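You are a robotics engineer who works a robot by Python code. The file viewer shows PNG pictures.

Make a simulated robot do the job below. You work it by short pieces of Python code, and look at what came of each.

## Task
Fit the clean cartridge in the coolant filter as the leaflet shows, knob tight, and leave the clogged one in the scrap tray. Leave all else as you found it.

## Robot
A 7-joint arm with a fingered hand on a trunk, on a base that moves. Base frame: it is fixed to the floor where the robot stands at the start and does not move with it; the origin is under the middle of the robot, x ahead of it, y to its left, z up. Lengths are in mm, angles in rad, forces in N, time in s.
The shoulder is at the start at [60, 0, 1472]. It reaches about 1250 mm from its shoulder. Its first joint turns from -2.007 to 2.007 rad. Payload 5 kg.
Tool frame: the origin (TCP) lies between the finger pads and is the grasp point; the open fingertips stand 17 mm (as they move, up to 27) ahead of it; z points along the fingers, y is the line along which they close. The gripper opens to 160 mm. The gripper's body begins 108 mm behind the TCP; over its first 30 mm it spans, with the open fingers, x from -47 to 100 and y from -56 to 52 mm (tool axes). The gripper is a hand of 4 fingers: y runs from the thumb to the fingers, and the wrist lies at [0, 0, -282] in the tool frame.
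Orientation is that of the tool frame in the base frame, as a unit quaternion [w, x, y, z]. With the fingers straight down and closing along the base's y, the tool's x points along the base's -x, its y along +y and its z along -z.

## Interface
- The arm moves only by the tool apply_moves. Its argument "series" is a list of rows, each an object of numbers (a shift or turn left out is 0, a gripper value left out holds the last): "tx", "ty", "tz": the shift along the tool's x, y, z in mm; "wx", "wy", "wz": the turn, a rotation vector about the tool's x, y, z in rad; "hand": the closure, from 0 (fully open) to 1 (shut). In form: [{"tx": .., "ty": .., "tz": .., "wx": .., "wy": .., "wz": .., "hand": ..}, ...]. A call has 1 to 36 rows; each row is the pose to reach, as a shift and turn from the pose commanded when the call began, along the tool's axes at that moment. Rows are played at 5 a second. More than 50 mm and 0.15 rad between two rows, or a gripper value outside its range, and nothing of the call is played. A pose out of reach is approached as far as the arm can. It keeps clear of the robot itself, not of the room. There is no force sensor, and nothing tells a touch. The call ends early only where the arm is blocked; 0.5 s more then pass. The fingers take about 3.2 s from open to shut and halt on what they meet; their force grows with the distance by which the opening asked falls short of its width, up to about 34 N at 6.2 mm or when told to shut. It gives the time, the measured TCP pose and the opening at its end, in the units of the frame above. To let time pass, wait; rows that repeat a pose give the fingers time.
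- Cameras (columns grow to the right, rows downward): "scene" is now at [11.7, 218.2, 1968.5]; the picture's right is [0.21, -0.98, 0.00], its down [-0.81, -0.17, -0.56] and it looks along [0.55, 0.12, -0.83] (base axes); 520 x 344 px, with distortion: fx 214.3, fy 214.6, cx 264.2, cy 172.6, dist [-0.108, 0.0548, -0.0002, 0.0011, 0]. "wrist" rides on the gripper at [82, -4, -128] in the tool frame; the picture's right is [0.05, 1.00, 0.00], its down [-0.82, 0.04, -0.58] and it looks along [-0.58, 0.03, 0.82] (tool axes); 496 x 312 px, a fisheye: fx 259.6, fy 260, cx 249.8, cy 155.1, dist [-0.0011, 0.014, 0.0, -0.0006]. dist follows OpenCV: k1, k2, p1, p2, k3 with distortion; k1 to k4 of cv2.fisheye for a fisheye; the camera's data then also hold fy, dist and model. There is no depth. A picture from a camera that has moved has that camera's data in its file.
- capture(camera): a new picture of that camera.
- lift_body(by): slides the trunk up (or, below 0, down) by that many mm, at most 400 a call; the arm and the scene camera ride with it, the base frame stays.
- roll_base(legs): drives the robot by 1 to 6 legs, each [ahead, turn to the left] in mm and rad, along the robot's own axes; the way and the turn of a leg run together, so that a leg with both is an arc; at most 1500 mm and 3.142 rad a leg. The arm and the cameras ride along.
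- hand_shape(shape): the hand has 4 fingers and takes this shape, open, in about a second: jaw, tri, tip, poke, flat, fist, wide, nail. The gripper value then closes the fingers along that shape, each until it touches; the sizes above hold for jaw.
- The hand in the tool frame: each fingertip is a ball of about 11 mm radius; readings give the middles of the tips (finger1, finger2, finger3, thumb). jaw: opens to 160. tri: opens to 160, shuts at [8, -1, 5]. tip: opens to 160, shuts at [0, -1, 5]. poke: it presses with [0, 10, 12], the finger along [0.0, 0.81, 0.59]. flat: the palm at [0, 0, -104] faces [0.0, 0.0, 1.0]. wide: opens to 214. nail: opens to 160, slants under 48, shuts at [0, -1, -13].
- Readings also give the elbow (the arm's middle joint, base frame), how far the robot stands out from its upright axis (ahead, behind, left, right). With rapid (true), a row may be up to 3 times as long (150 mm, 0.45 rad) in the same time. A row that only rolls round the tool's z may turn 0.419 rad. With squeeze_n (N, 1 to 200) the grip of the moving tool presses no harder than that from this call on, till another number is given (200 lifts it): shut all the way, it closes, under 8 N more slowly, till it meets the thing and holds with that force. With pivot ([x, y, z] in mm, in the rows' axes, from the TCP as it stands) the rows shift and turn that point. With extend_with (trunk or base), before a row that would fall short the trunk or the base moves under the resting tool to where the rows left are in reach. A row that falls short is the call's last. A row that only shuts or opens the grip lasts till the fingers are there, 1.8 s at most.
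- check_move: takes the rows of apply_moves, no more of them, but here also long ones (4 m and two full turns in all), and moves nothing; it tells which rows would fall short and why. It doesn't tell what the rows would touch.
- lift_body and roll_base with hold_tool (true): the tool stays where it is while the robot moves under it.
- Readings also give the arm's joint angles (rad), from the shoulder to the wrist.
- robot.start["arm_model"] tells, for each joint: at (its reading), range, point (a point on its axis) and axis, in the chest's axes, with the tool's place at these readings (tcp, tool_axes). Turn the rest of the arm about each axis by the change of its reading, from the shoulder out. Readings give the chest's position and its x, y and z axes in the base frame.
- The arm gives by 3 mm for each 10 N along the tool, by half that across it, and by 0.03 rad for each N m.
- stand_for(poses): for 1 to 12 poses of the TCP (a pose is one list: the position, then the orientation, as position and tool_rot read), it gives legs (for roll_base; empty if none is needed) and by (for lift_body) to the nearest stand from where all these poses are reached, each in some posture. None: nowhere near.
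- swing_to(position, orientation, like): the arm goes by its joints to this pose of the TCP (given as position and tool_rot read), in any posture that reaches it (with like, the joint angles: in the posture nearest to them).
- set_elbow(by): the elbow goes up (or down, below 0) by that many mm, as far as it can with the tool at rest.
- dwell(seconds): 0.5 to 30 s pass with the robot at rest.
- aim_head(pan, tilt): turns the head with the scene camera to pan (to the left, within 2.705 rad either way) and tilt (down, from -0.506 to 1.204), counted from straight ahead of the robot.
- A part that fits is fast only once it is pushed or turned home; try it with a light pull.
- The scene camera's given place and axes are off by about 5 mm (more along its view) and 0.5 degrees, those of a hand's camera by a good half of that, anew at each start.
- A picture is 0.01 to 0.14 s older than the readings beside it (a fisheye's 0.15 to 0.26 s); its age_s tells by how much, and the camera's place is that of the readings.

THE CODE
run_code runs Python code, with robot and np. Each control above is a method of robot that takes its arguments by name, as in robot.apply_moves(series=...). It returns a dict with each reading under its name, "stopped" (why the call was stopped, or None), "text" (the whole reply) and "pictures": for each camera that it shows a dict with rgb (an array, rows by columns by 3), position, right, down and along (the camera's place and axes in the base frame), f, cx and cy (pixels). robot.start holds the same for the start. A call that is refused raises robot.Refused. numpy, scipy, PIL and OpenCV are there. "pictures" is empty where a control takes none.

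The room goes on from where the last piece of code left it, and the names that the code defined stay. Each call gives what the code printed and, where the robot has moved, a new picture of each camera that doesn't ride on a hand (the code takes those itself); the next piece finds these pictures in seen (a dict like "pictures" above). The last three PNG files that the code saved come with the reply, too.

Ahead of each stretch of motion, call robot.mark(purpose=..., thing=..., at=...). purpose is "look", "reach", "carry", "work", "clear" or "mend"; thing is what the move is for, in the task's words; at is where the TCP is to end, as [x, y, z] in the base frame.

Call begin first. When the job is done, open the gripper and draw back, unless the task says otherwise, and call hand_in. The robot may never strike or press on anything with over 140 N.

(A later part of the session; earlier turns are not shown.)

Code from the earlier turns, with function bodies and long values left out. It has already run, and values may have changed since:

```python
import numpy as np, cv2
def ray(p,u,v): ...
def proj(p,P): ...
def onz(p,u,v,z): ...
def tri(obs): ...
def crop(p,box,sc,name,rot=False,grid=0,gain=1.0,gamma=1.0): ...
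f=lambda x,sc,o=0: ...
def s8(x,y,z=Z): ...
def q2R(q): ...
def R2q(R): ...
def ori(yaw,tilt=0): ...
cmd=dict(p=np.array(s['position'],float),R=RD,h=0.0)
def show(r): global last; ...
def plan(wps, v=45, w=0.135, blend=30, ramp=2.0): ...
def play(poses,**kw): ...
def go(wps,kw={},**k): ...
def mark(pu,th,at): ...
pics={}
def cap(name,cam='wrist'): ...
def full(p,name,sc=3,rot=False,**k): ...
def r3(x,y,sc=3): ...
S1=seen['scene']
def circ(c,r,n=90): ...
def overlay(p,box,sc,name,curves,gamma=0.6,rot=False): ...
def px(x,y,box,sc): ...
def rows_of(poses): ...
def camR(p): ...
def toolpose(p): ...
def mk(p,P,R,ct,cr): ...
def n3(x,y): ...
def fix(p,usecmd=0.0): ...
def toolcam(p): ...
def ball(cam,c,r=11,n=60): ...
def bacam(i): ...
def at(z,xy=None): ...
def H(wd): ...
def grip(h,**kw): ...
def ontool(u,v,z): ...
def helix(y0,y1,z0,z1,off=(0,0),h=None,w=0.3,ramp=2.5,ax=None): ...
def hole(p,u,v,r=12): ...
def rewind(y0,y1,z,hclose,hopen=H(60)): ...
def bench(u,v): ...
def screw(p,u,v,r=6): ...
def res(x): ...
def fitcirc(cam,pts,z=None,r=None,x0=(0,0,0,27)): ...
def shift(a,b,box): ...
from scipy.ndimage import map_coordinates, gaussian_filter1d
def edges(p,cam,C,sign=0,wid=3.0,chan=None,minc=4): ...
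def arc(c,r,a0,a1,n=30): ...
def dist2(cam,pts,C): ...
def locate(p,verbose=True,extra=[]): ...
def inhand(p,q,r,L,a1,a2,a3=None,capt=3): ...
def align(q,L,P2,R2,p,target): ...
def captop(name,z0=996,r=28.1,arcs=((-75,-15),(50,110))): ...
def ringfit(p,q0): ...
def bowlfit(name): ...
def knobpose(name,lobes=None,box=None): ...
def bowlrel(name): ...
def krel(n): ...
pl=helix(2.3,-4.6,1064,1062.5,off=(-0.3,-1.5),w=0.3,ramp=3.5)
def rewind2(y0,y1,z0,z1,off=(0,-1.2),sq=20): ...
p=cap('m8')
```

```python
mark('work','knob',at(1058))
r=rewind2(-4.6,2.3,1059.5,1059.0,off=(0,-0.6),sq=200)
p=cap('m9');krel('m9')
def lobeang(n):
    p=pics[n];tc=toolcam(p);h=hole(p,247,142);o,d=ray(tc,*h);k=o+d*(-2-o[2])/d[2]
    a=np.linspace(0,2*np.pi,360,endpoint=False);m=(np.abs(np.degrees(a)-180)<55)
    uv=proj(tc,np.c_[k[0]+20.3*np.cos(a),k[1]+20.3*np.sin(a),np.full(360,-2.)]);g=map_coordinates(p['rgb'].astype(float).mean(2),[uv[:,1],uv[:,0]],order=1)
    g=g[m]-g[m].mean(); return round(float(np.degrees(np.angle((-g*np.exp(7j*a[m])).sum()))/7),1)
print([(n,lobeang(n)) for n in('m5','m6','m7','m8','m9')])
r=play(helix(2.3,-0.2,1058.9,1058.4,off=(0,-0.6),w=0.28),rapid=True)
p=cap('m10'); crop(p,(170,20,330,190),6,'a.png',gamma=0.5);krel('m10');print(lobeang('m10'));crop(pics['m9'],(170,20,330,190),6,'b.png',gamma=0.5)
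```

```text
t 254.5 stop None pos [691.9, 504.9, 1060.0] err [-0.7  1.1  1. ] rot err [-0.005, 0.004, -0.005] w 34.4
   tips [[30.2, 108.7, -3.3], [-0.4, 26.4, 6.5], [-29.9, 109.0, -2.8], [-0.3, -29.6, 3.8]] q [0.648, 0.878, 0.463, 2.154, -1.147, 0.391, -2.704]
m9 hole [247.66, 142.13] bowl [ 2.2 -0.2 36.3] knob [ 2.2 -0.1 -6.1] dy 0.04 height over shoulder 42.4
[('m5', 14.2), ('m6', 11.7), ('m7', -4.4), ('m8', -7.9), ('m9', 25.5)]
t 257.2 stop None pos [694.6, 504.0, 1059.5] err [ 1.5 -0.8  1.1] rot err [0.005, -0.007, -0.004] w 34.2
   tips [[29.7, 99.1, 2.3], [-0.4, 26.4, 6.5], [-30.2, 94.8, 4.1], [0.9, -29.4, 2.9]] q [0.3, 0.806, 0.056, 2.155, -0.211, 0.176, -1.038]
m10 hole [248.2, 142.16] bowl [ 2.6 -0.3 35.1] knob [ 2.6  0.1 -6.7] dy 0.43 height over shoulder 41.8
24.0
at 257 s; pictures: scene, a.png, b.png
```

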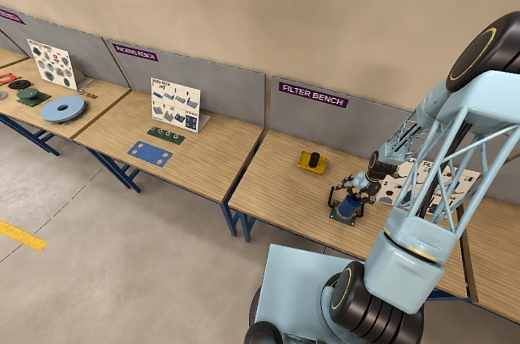

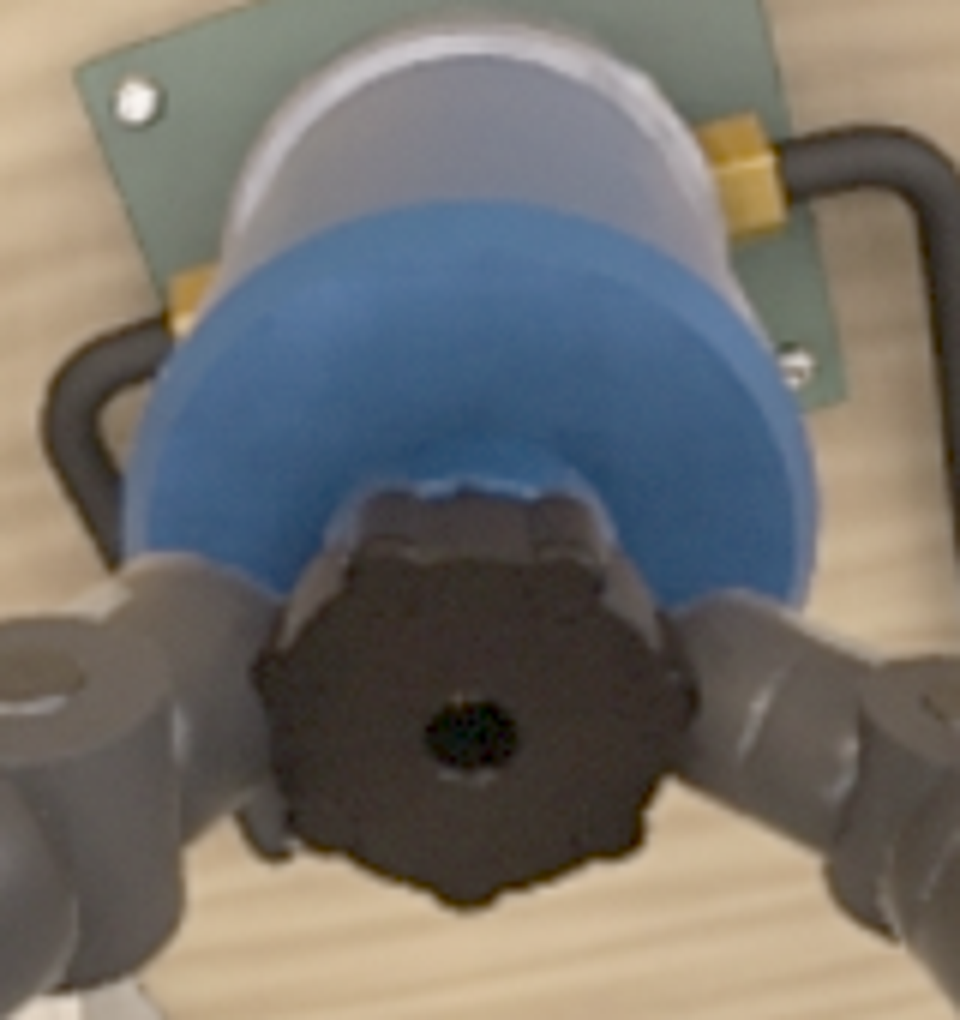

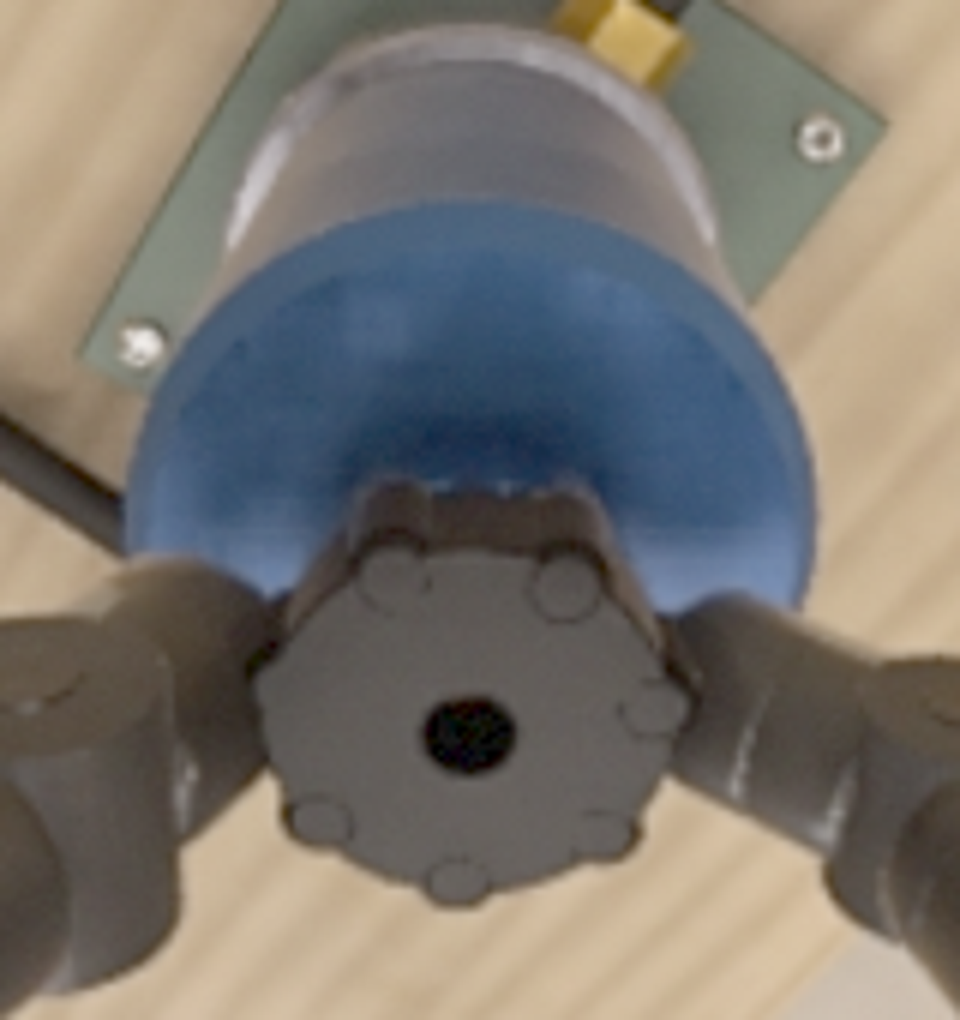

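```python
r=play(helix(-0.2,-1.55,1058.4,1058.1,off=(0,-0.6),w=0.25,ramp=1.5),rapid=True)
p=cap('m11'); crop(p,(170,20,330,190),6,'a.png',gamma=0.5);krel('m11');print(lobeang('m11'))
```

```text
t 259.0 stop None pos [693.6, 502.0, 1059.6] err [ 0.  -2.2  1.5] rot err [0.004, -0.004, -0.007] w 34.2
   tips [[29.7, 99.1, 2.3], [-0.4, 26.4, 6.5], [-30.2, 94.8, 4.1], [0.9, -29.4, 2.9]] q [0.164, 0.81, -0.099, 2.155, 0.405, 0.188, -0.262]
m11 hole [247.85, 142.31] bowl [ 2.  -0.5 35. ] knob [ 2.  -0.  -5.9] dy 0.43 height over shoulder 40.9
24.1
at 259 s; pictures: scene, a.png
```

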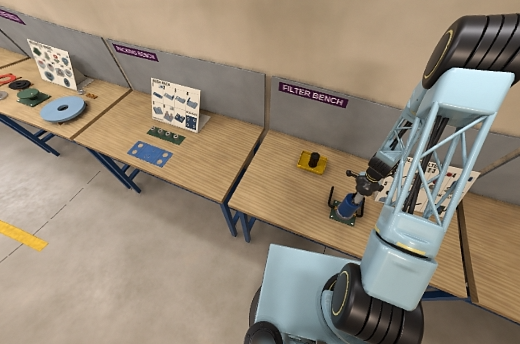

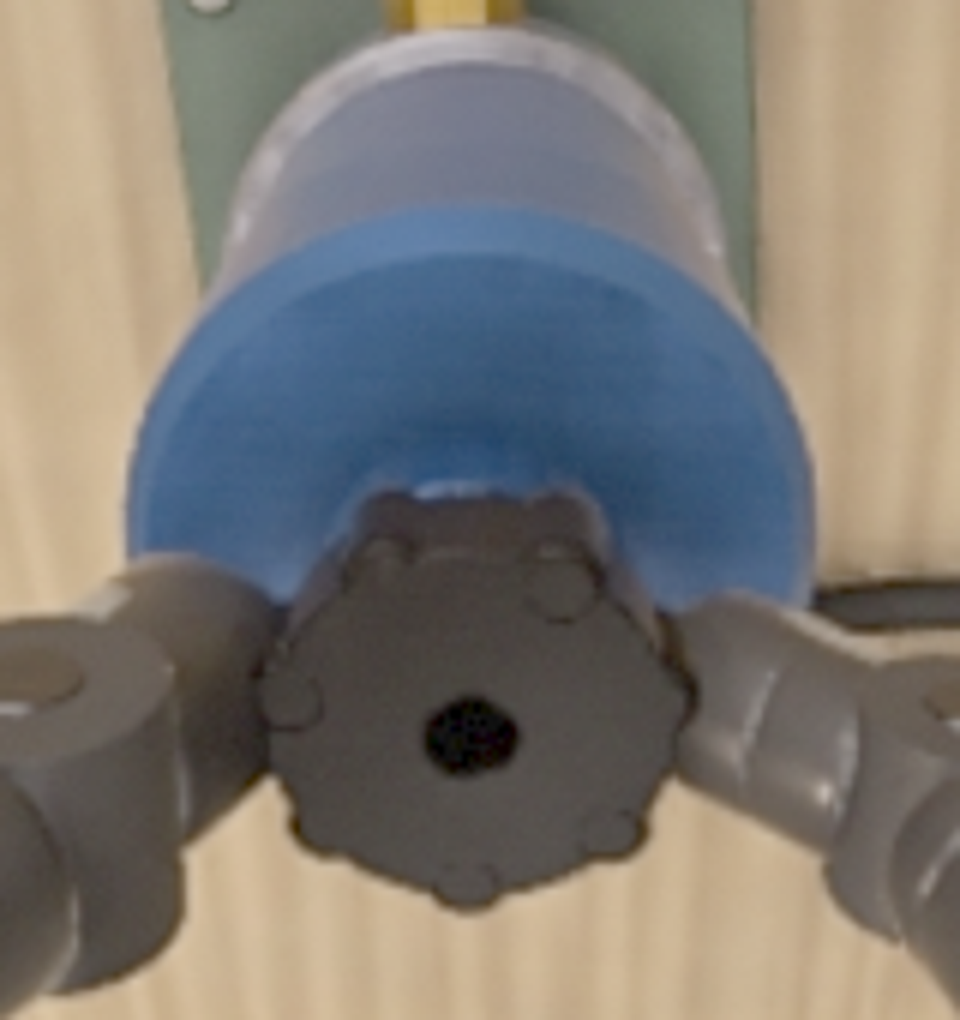

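```python
r=play(helix(-1.55,-2.75,1058.1,1057.9,off=(0,-0.6),w=0.22,ramp=1.5),rapid=True)
p=cap('m12'); crop(p,(170,20,330,190),6,'a.png',gamma=0.5);krel('m12');print(lobeang('m12'))
```

```text
t 260.7 stop None pos [692.3, 502.9, 1059.5] err [-0.9 -0.7  1.6] rot err [-0.007, -0.004, -0.003] w 34.3
   tips [[30.2, 94.0, 3.6], [-0.4, 26.4, 6.5], [-30.2, 93.6, 3.6], [0.9, -29.4, 2.9]] q [-0.021, 0.838, -0.307, 2.155, 0.927, 0.278, 0.468]
m12 hole [247.9, 142.81] bowl [ 1.6 -0.3 35.3] knob [ 1.6  0.  -5.9] dy 0.36 height over shoulder 41.2
23.7
at 261 s; pictures: scene, a.png
```

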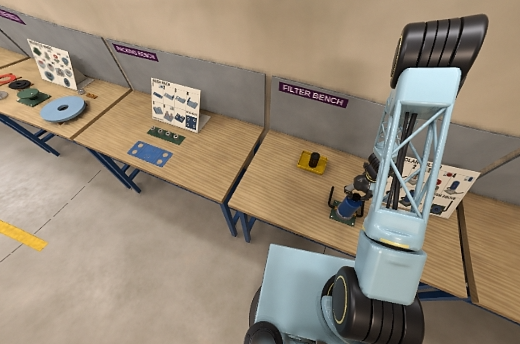

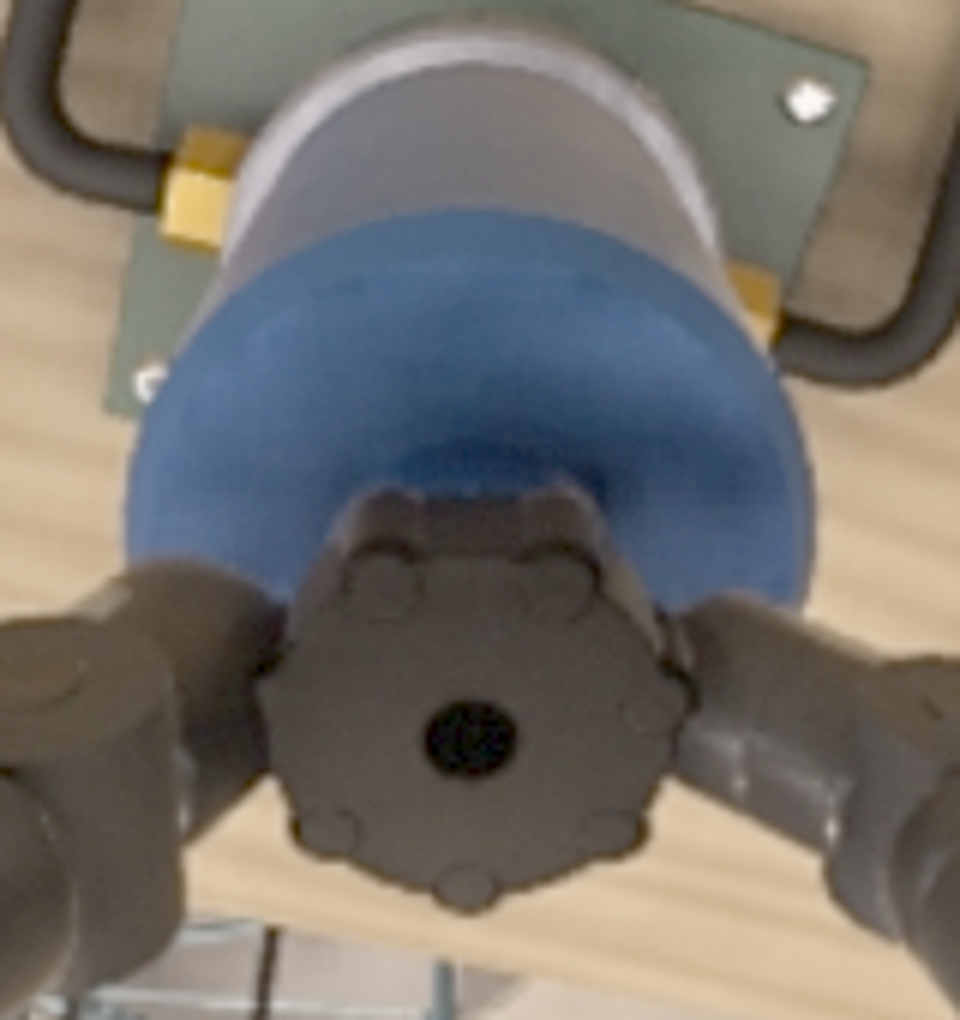

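```python
r=play(helix(-2.75,-4.0,1057.9,1057.7,off=(0,-0.6),w=0.22,ramp=1.5),rapid=True)
p=cap('m13'); crop(p,(170,20,330,190),6,'a.png',gamma=0.5);krel('m13');print(lobeang('m13'))
```

```text
t 262.8 stop None pos [692.7, 504.2, 1059.0] err [0.2 0.4 1.3] rot err [-0.004, -0.0, 0.016] w 33.9
   tips [[30.2, 94.0, 3.6], [-0.4, 26.4, 6.5], [-30.2, 93.6, 3.6], [0.9, -29.4, 2.9]] q [-0.232, 0.913, -0.553, 2.154, 1.243, 0.45, 1.461]
m13 hole [247.75, 141.86] bowl [ 2.3  0.1 35. ] knob [ 2.3 -0.1 -6. ] dy -0.17 height over shoulder 41.0
10.5
at 263 s; pictures: scene, a.png
```

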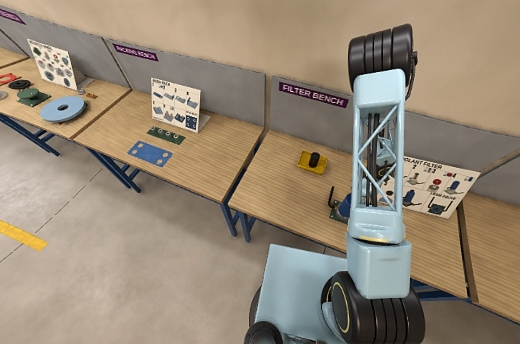

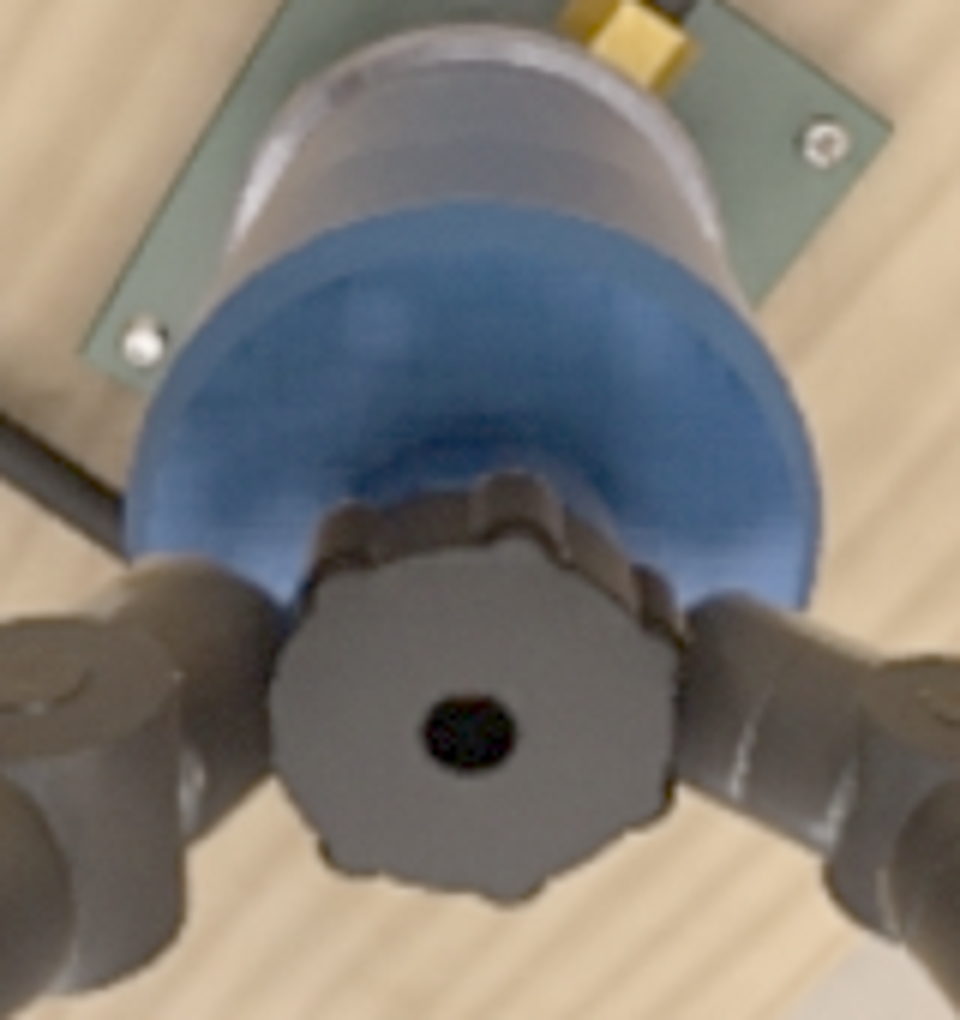

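```python
r=play(helix(-4.0,-4.35,1057.7,1057.7,off=(0,-0.6),w=0.1,ramp=1))
p=cap('m14'); crop(p,(170,20,330,190),6,'a.png',gamma=0.5);krel('m14');print(lobeang('m14'))
def worldang(n):
    P,R=toolpose(pics[n]);x=R.apply([1,0,0]);return round((np.degrees(np.arctan2(x[1],x[0]))-lobeang(n))%(360/7),1)
print([(n,worldang(n)) for n in('g0','m11','m12','m13','m14')])
```

```text
t 264.1 stop None pos [693.1, 504.1, 1059.0] err [0.7 0.1 1.3] rot err [-0.007, 0.0, 0.027] w 34.3
   tips [[30.2, 94.0, 3.6], [-0.4, 26.4, 6.5], [-30.2, 93.6, 3.6], [0.9, -29.4, 2.9]] q [-0.272, 0.932, -0.6, 2.154, 1.281, 0.487, 1.773]
m14 hole [247.48, 142.01] bowl [ 2.1 -0.  35. ] knob [ 2.1 -0.2 -5.8] dy -0.24 height over shoulder 40.8
5.7
[('g0', np.float64(22.5)), ('m11', np.float64(15.3)), ('m12', np.float64(50.2)), ('m13', np.float64(44.0)), ('m14', np.float64(29.5))]
at 264 s; pictures: scene, a.png
```

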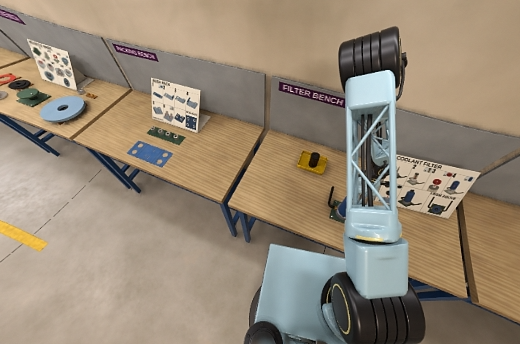

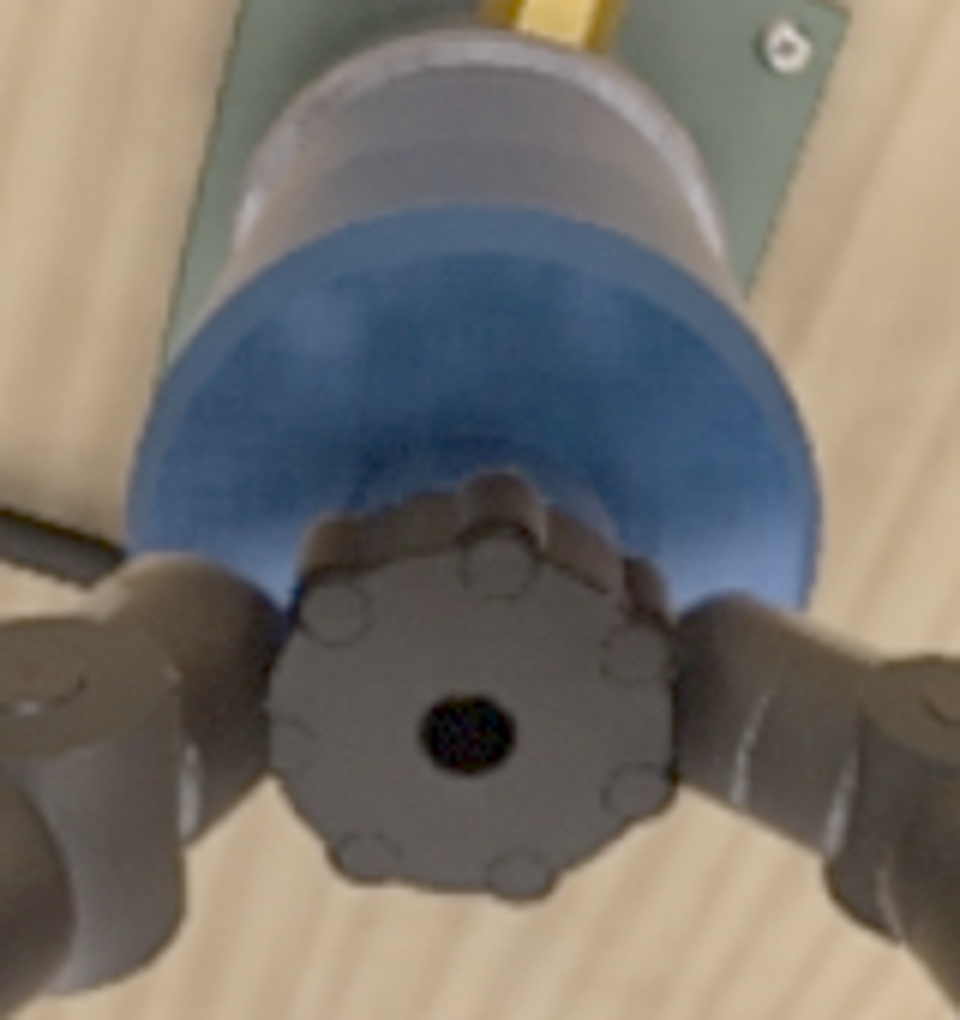

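```python
r=play(helix(-4.35,-4.65,1057.7,1057.7,off=(0,-0.6),w=0.1,ramp=1))
p=cap('m15'); crop(p,(170,20,330,190),6,'a.png',gamma=0.5);krel('m15');print(lobeang('m15'))
print([(n,worldang(n)) for n in('g0','m13','m14','m15')])
```

```text
t 265.6 stop None pos [691.7, 499.6, 1058.6] err [-0.7 -4.6  0.9] rot err [-0.004, -0.004, 0.01] w 34.1
   tips [[30.2, 94.0, 3.6], [-0.1, 25.5, 6.2], [-30.2, 93.6, 3.6], [0.4, -27.9, 3.5]] q [-0.305, 0.955, -0.649, 2.157, 1.333, 0.529, 2.051]
m15 hole [245.71, 147.88] bowl [-2.7 -0.6 35.4] knob [-2.7 -1.1 -4.5] dy -0.5 height over shoulder 40.0
-8.0
[('g0', np.float64(22.5)), ('m13', np.float64(44.0)), ('m14', np.float64(29.5)), ('m15', np.float64(24.9))]
at 266 s; pictures: scene, a.png
```

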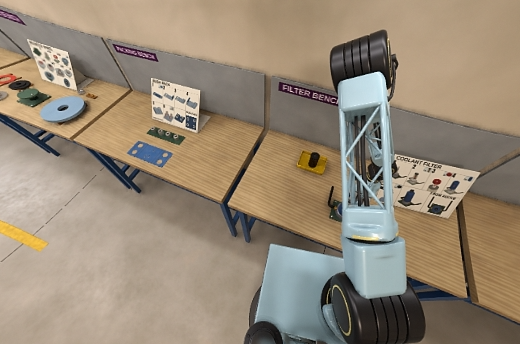

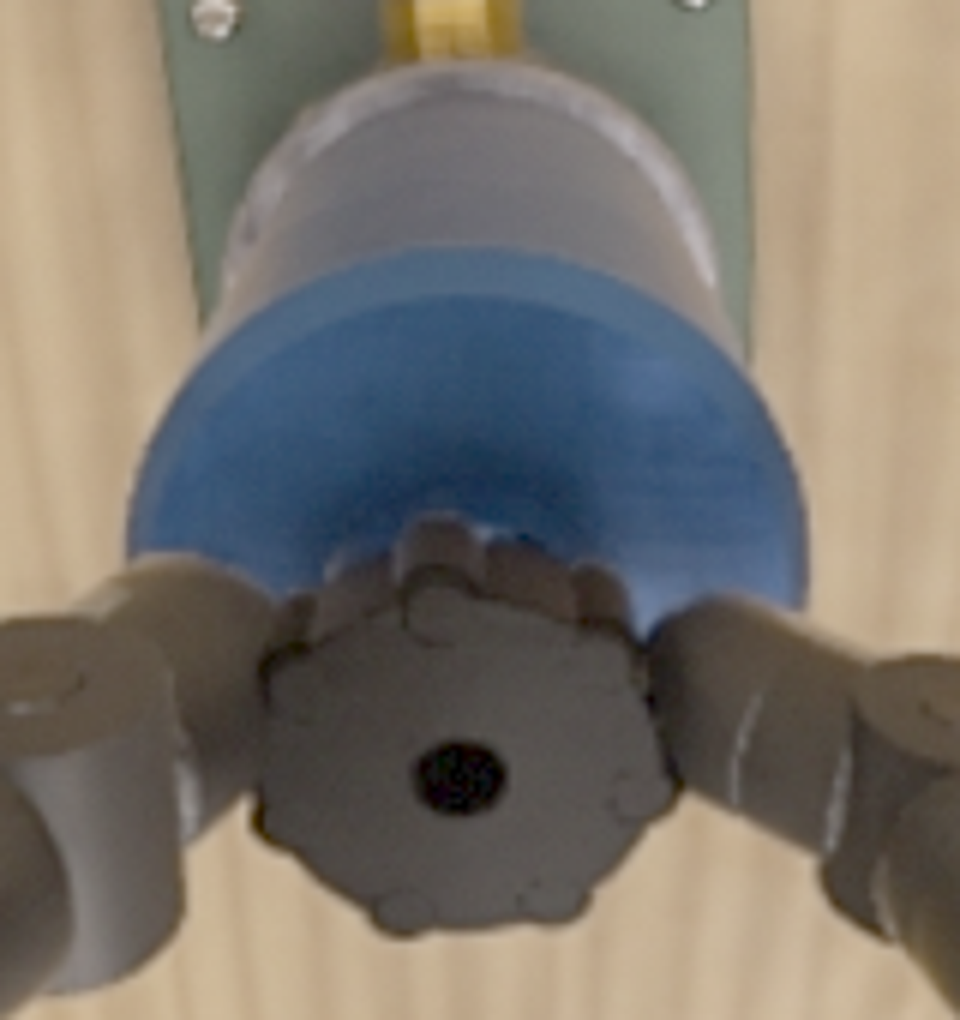

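```python
END=at(1200,bench(-90,-130))
mark('clear','knob',END)
r=play([(cmd['p'],cmd['R'],H(66))])
p=cap('m16'); crop(p,(170,20,330,190),5,'b.png',gamma=0.5);krel('m16');print(worldang('m16'))
r=go([(at(1110),ori(-4.55),H(95),22),(END,ori(-4.2),0.0,30)],blend=30)
p=cap('e0'); full(p,'a.png',gamma=0.7)
```

```text
t 268.2 stop None pos [691.7, 503.8, 1058.0] err [-0.7 -0.4  0.3] rot err [0.003, -0.006, -0.006] w 66.3
   tips [[29.4, 124.0, -14.6], [0.6, 43.2, 5.6], [-29.4, 122.8, -12.3], [0.5, -45.9, 4.4]] q [-0.307, 0.956, -0.646, 2.157, 1.339, 0.531, 2.061]
m16 hole [245.11, 144.3] bowl [ 1.6 -1.1 33.9] knob [ 1.6 -1.5 -7.5] dy -0.47 height over shoulder 41.4
26.8
t 270.8 stop None pos [627.9, 358.0, 1201.3] err [-2.3 -1.   1.3] rot err [-0.001, -0.002, 0.001] w 107.9
   tips [[29.4, 124.0, -14.6], [-0.1, 67.7, 5.2], [-29.4, 122.8, -12.3], [0.9, -69.6, 3.9]] q [-0.182, 0.634, -0.853, 2.347, 0.977, 0.567, 1.553]
at 271 s; pictures: scene, b.png, a.png
```

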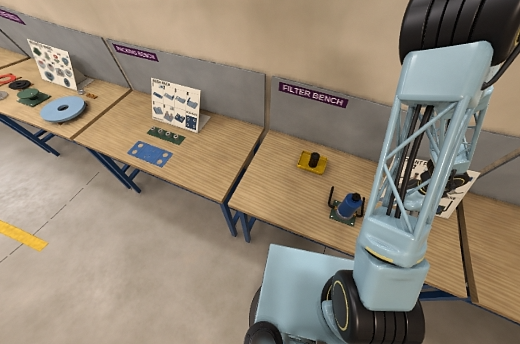

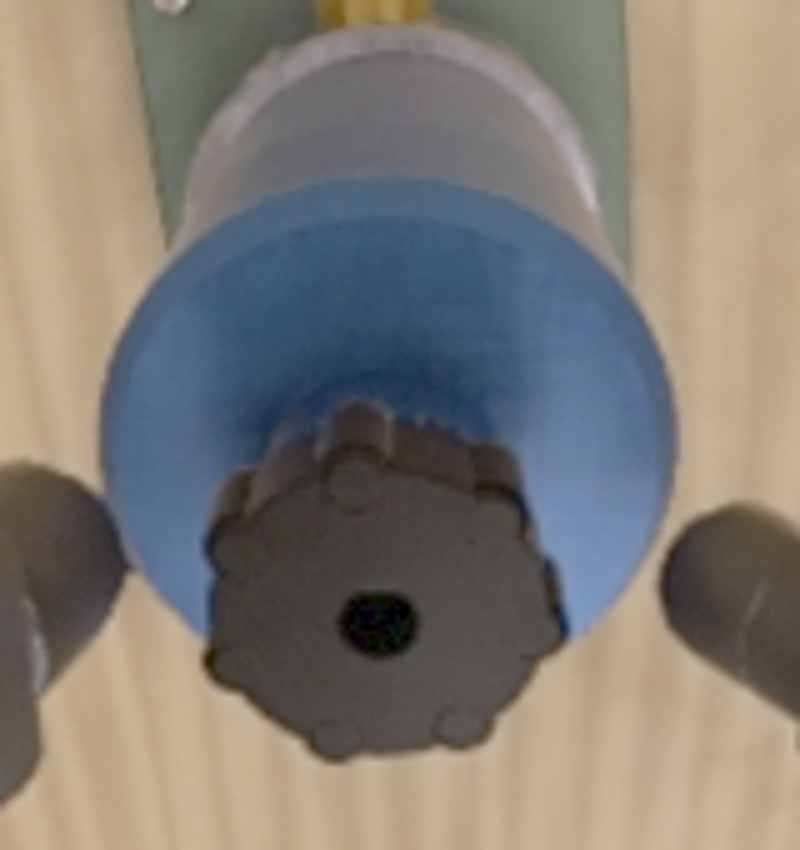

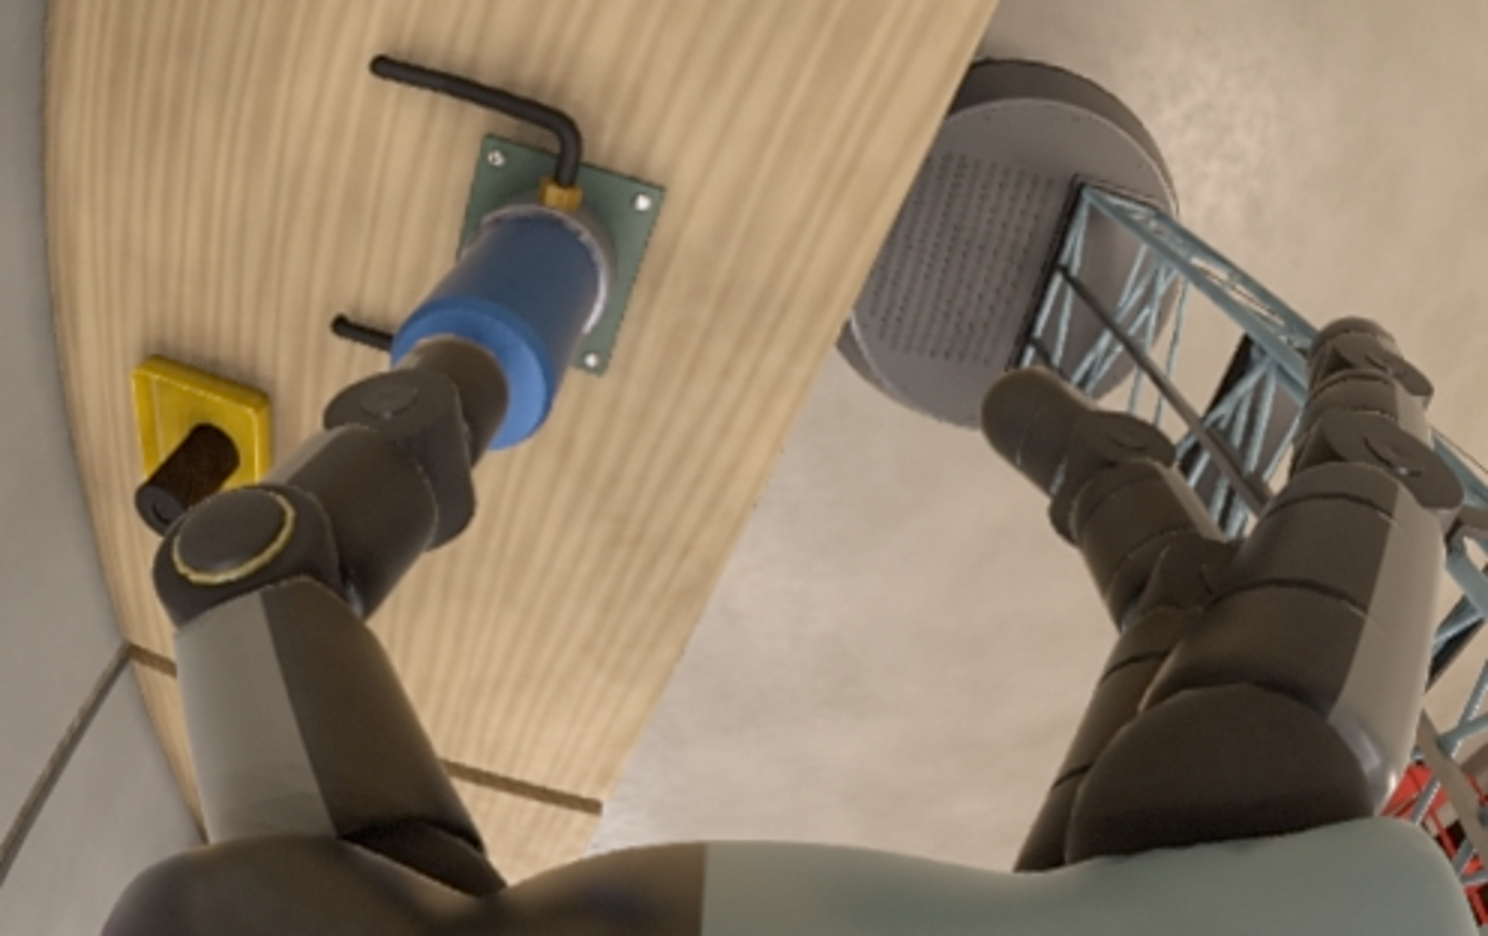

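```python
S=cap('final','scene')
crop(S,(280,135,400,240),9,'a.png',gamma=0.8);crop(S1,(280,135,400,240),9,'b.png',gamma=0.8)
```

```text
at 271 s; pictures: a.png, b.png
```

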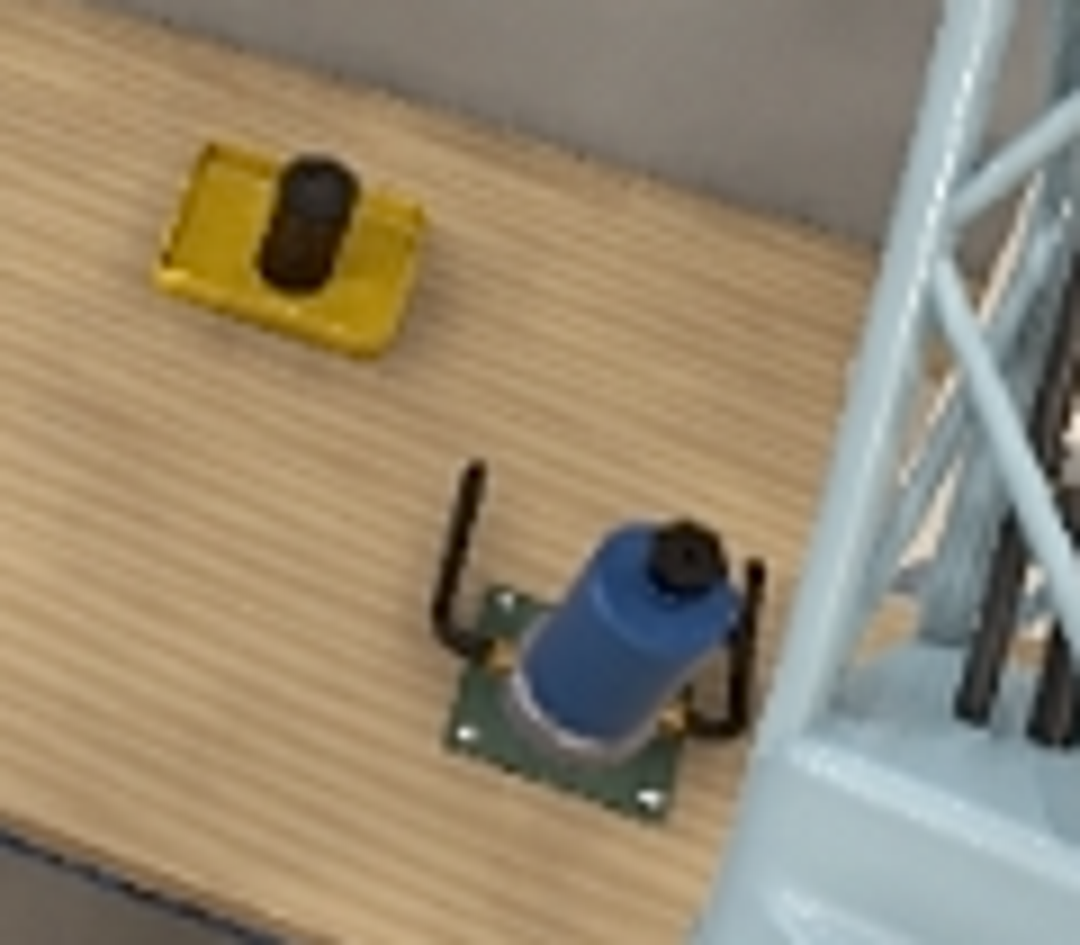

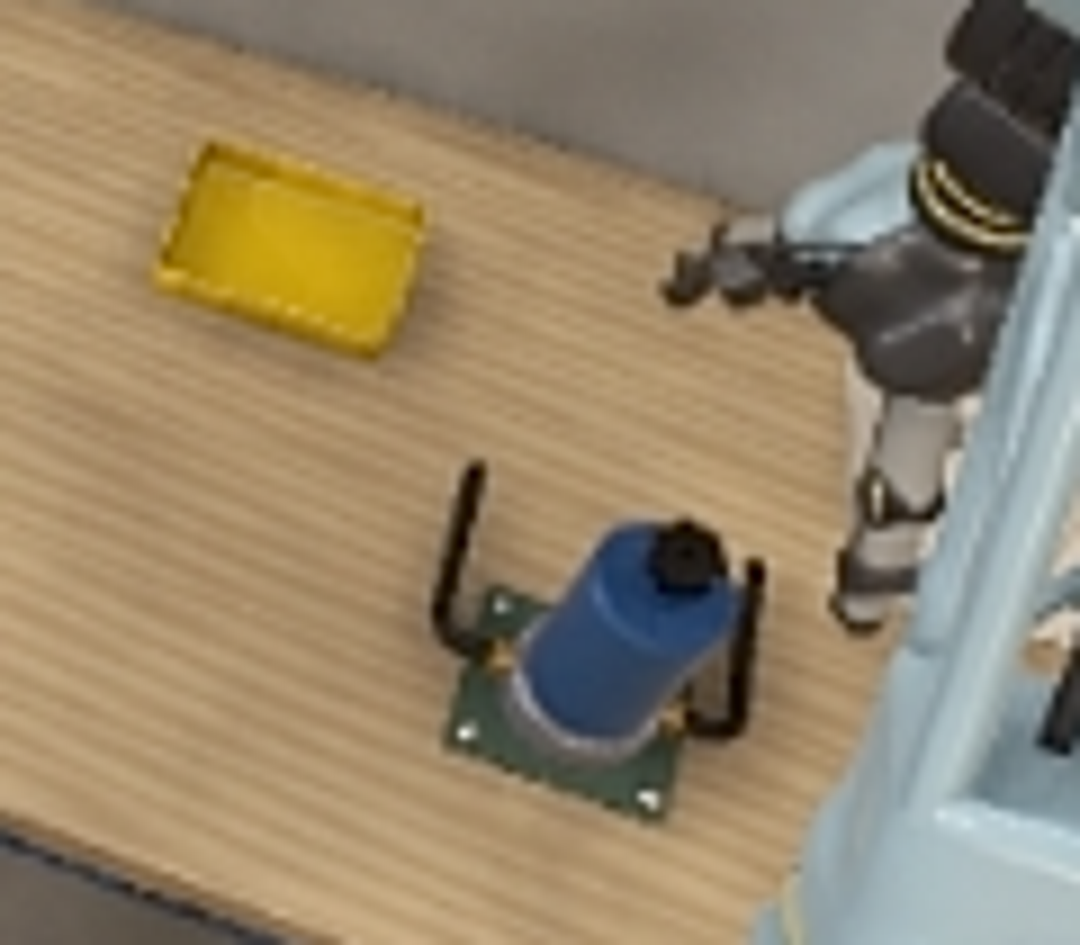

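Request:
hand_in()

```text
Handed in.
```

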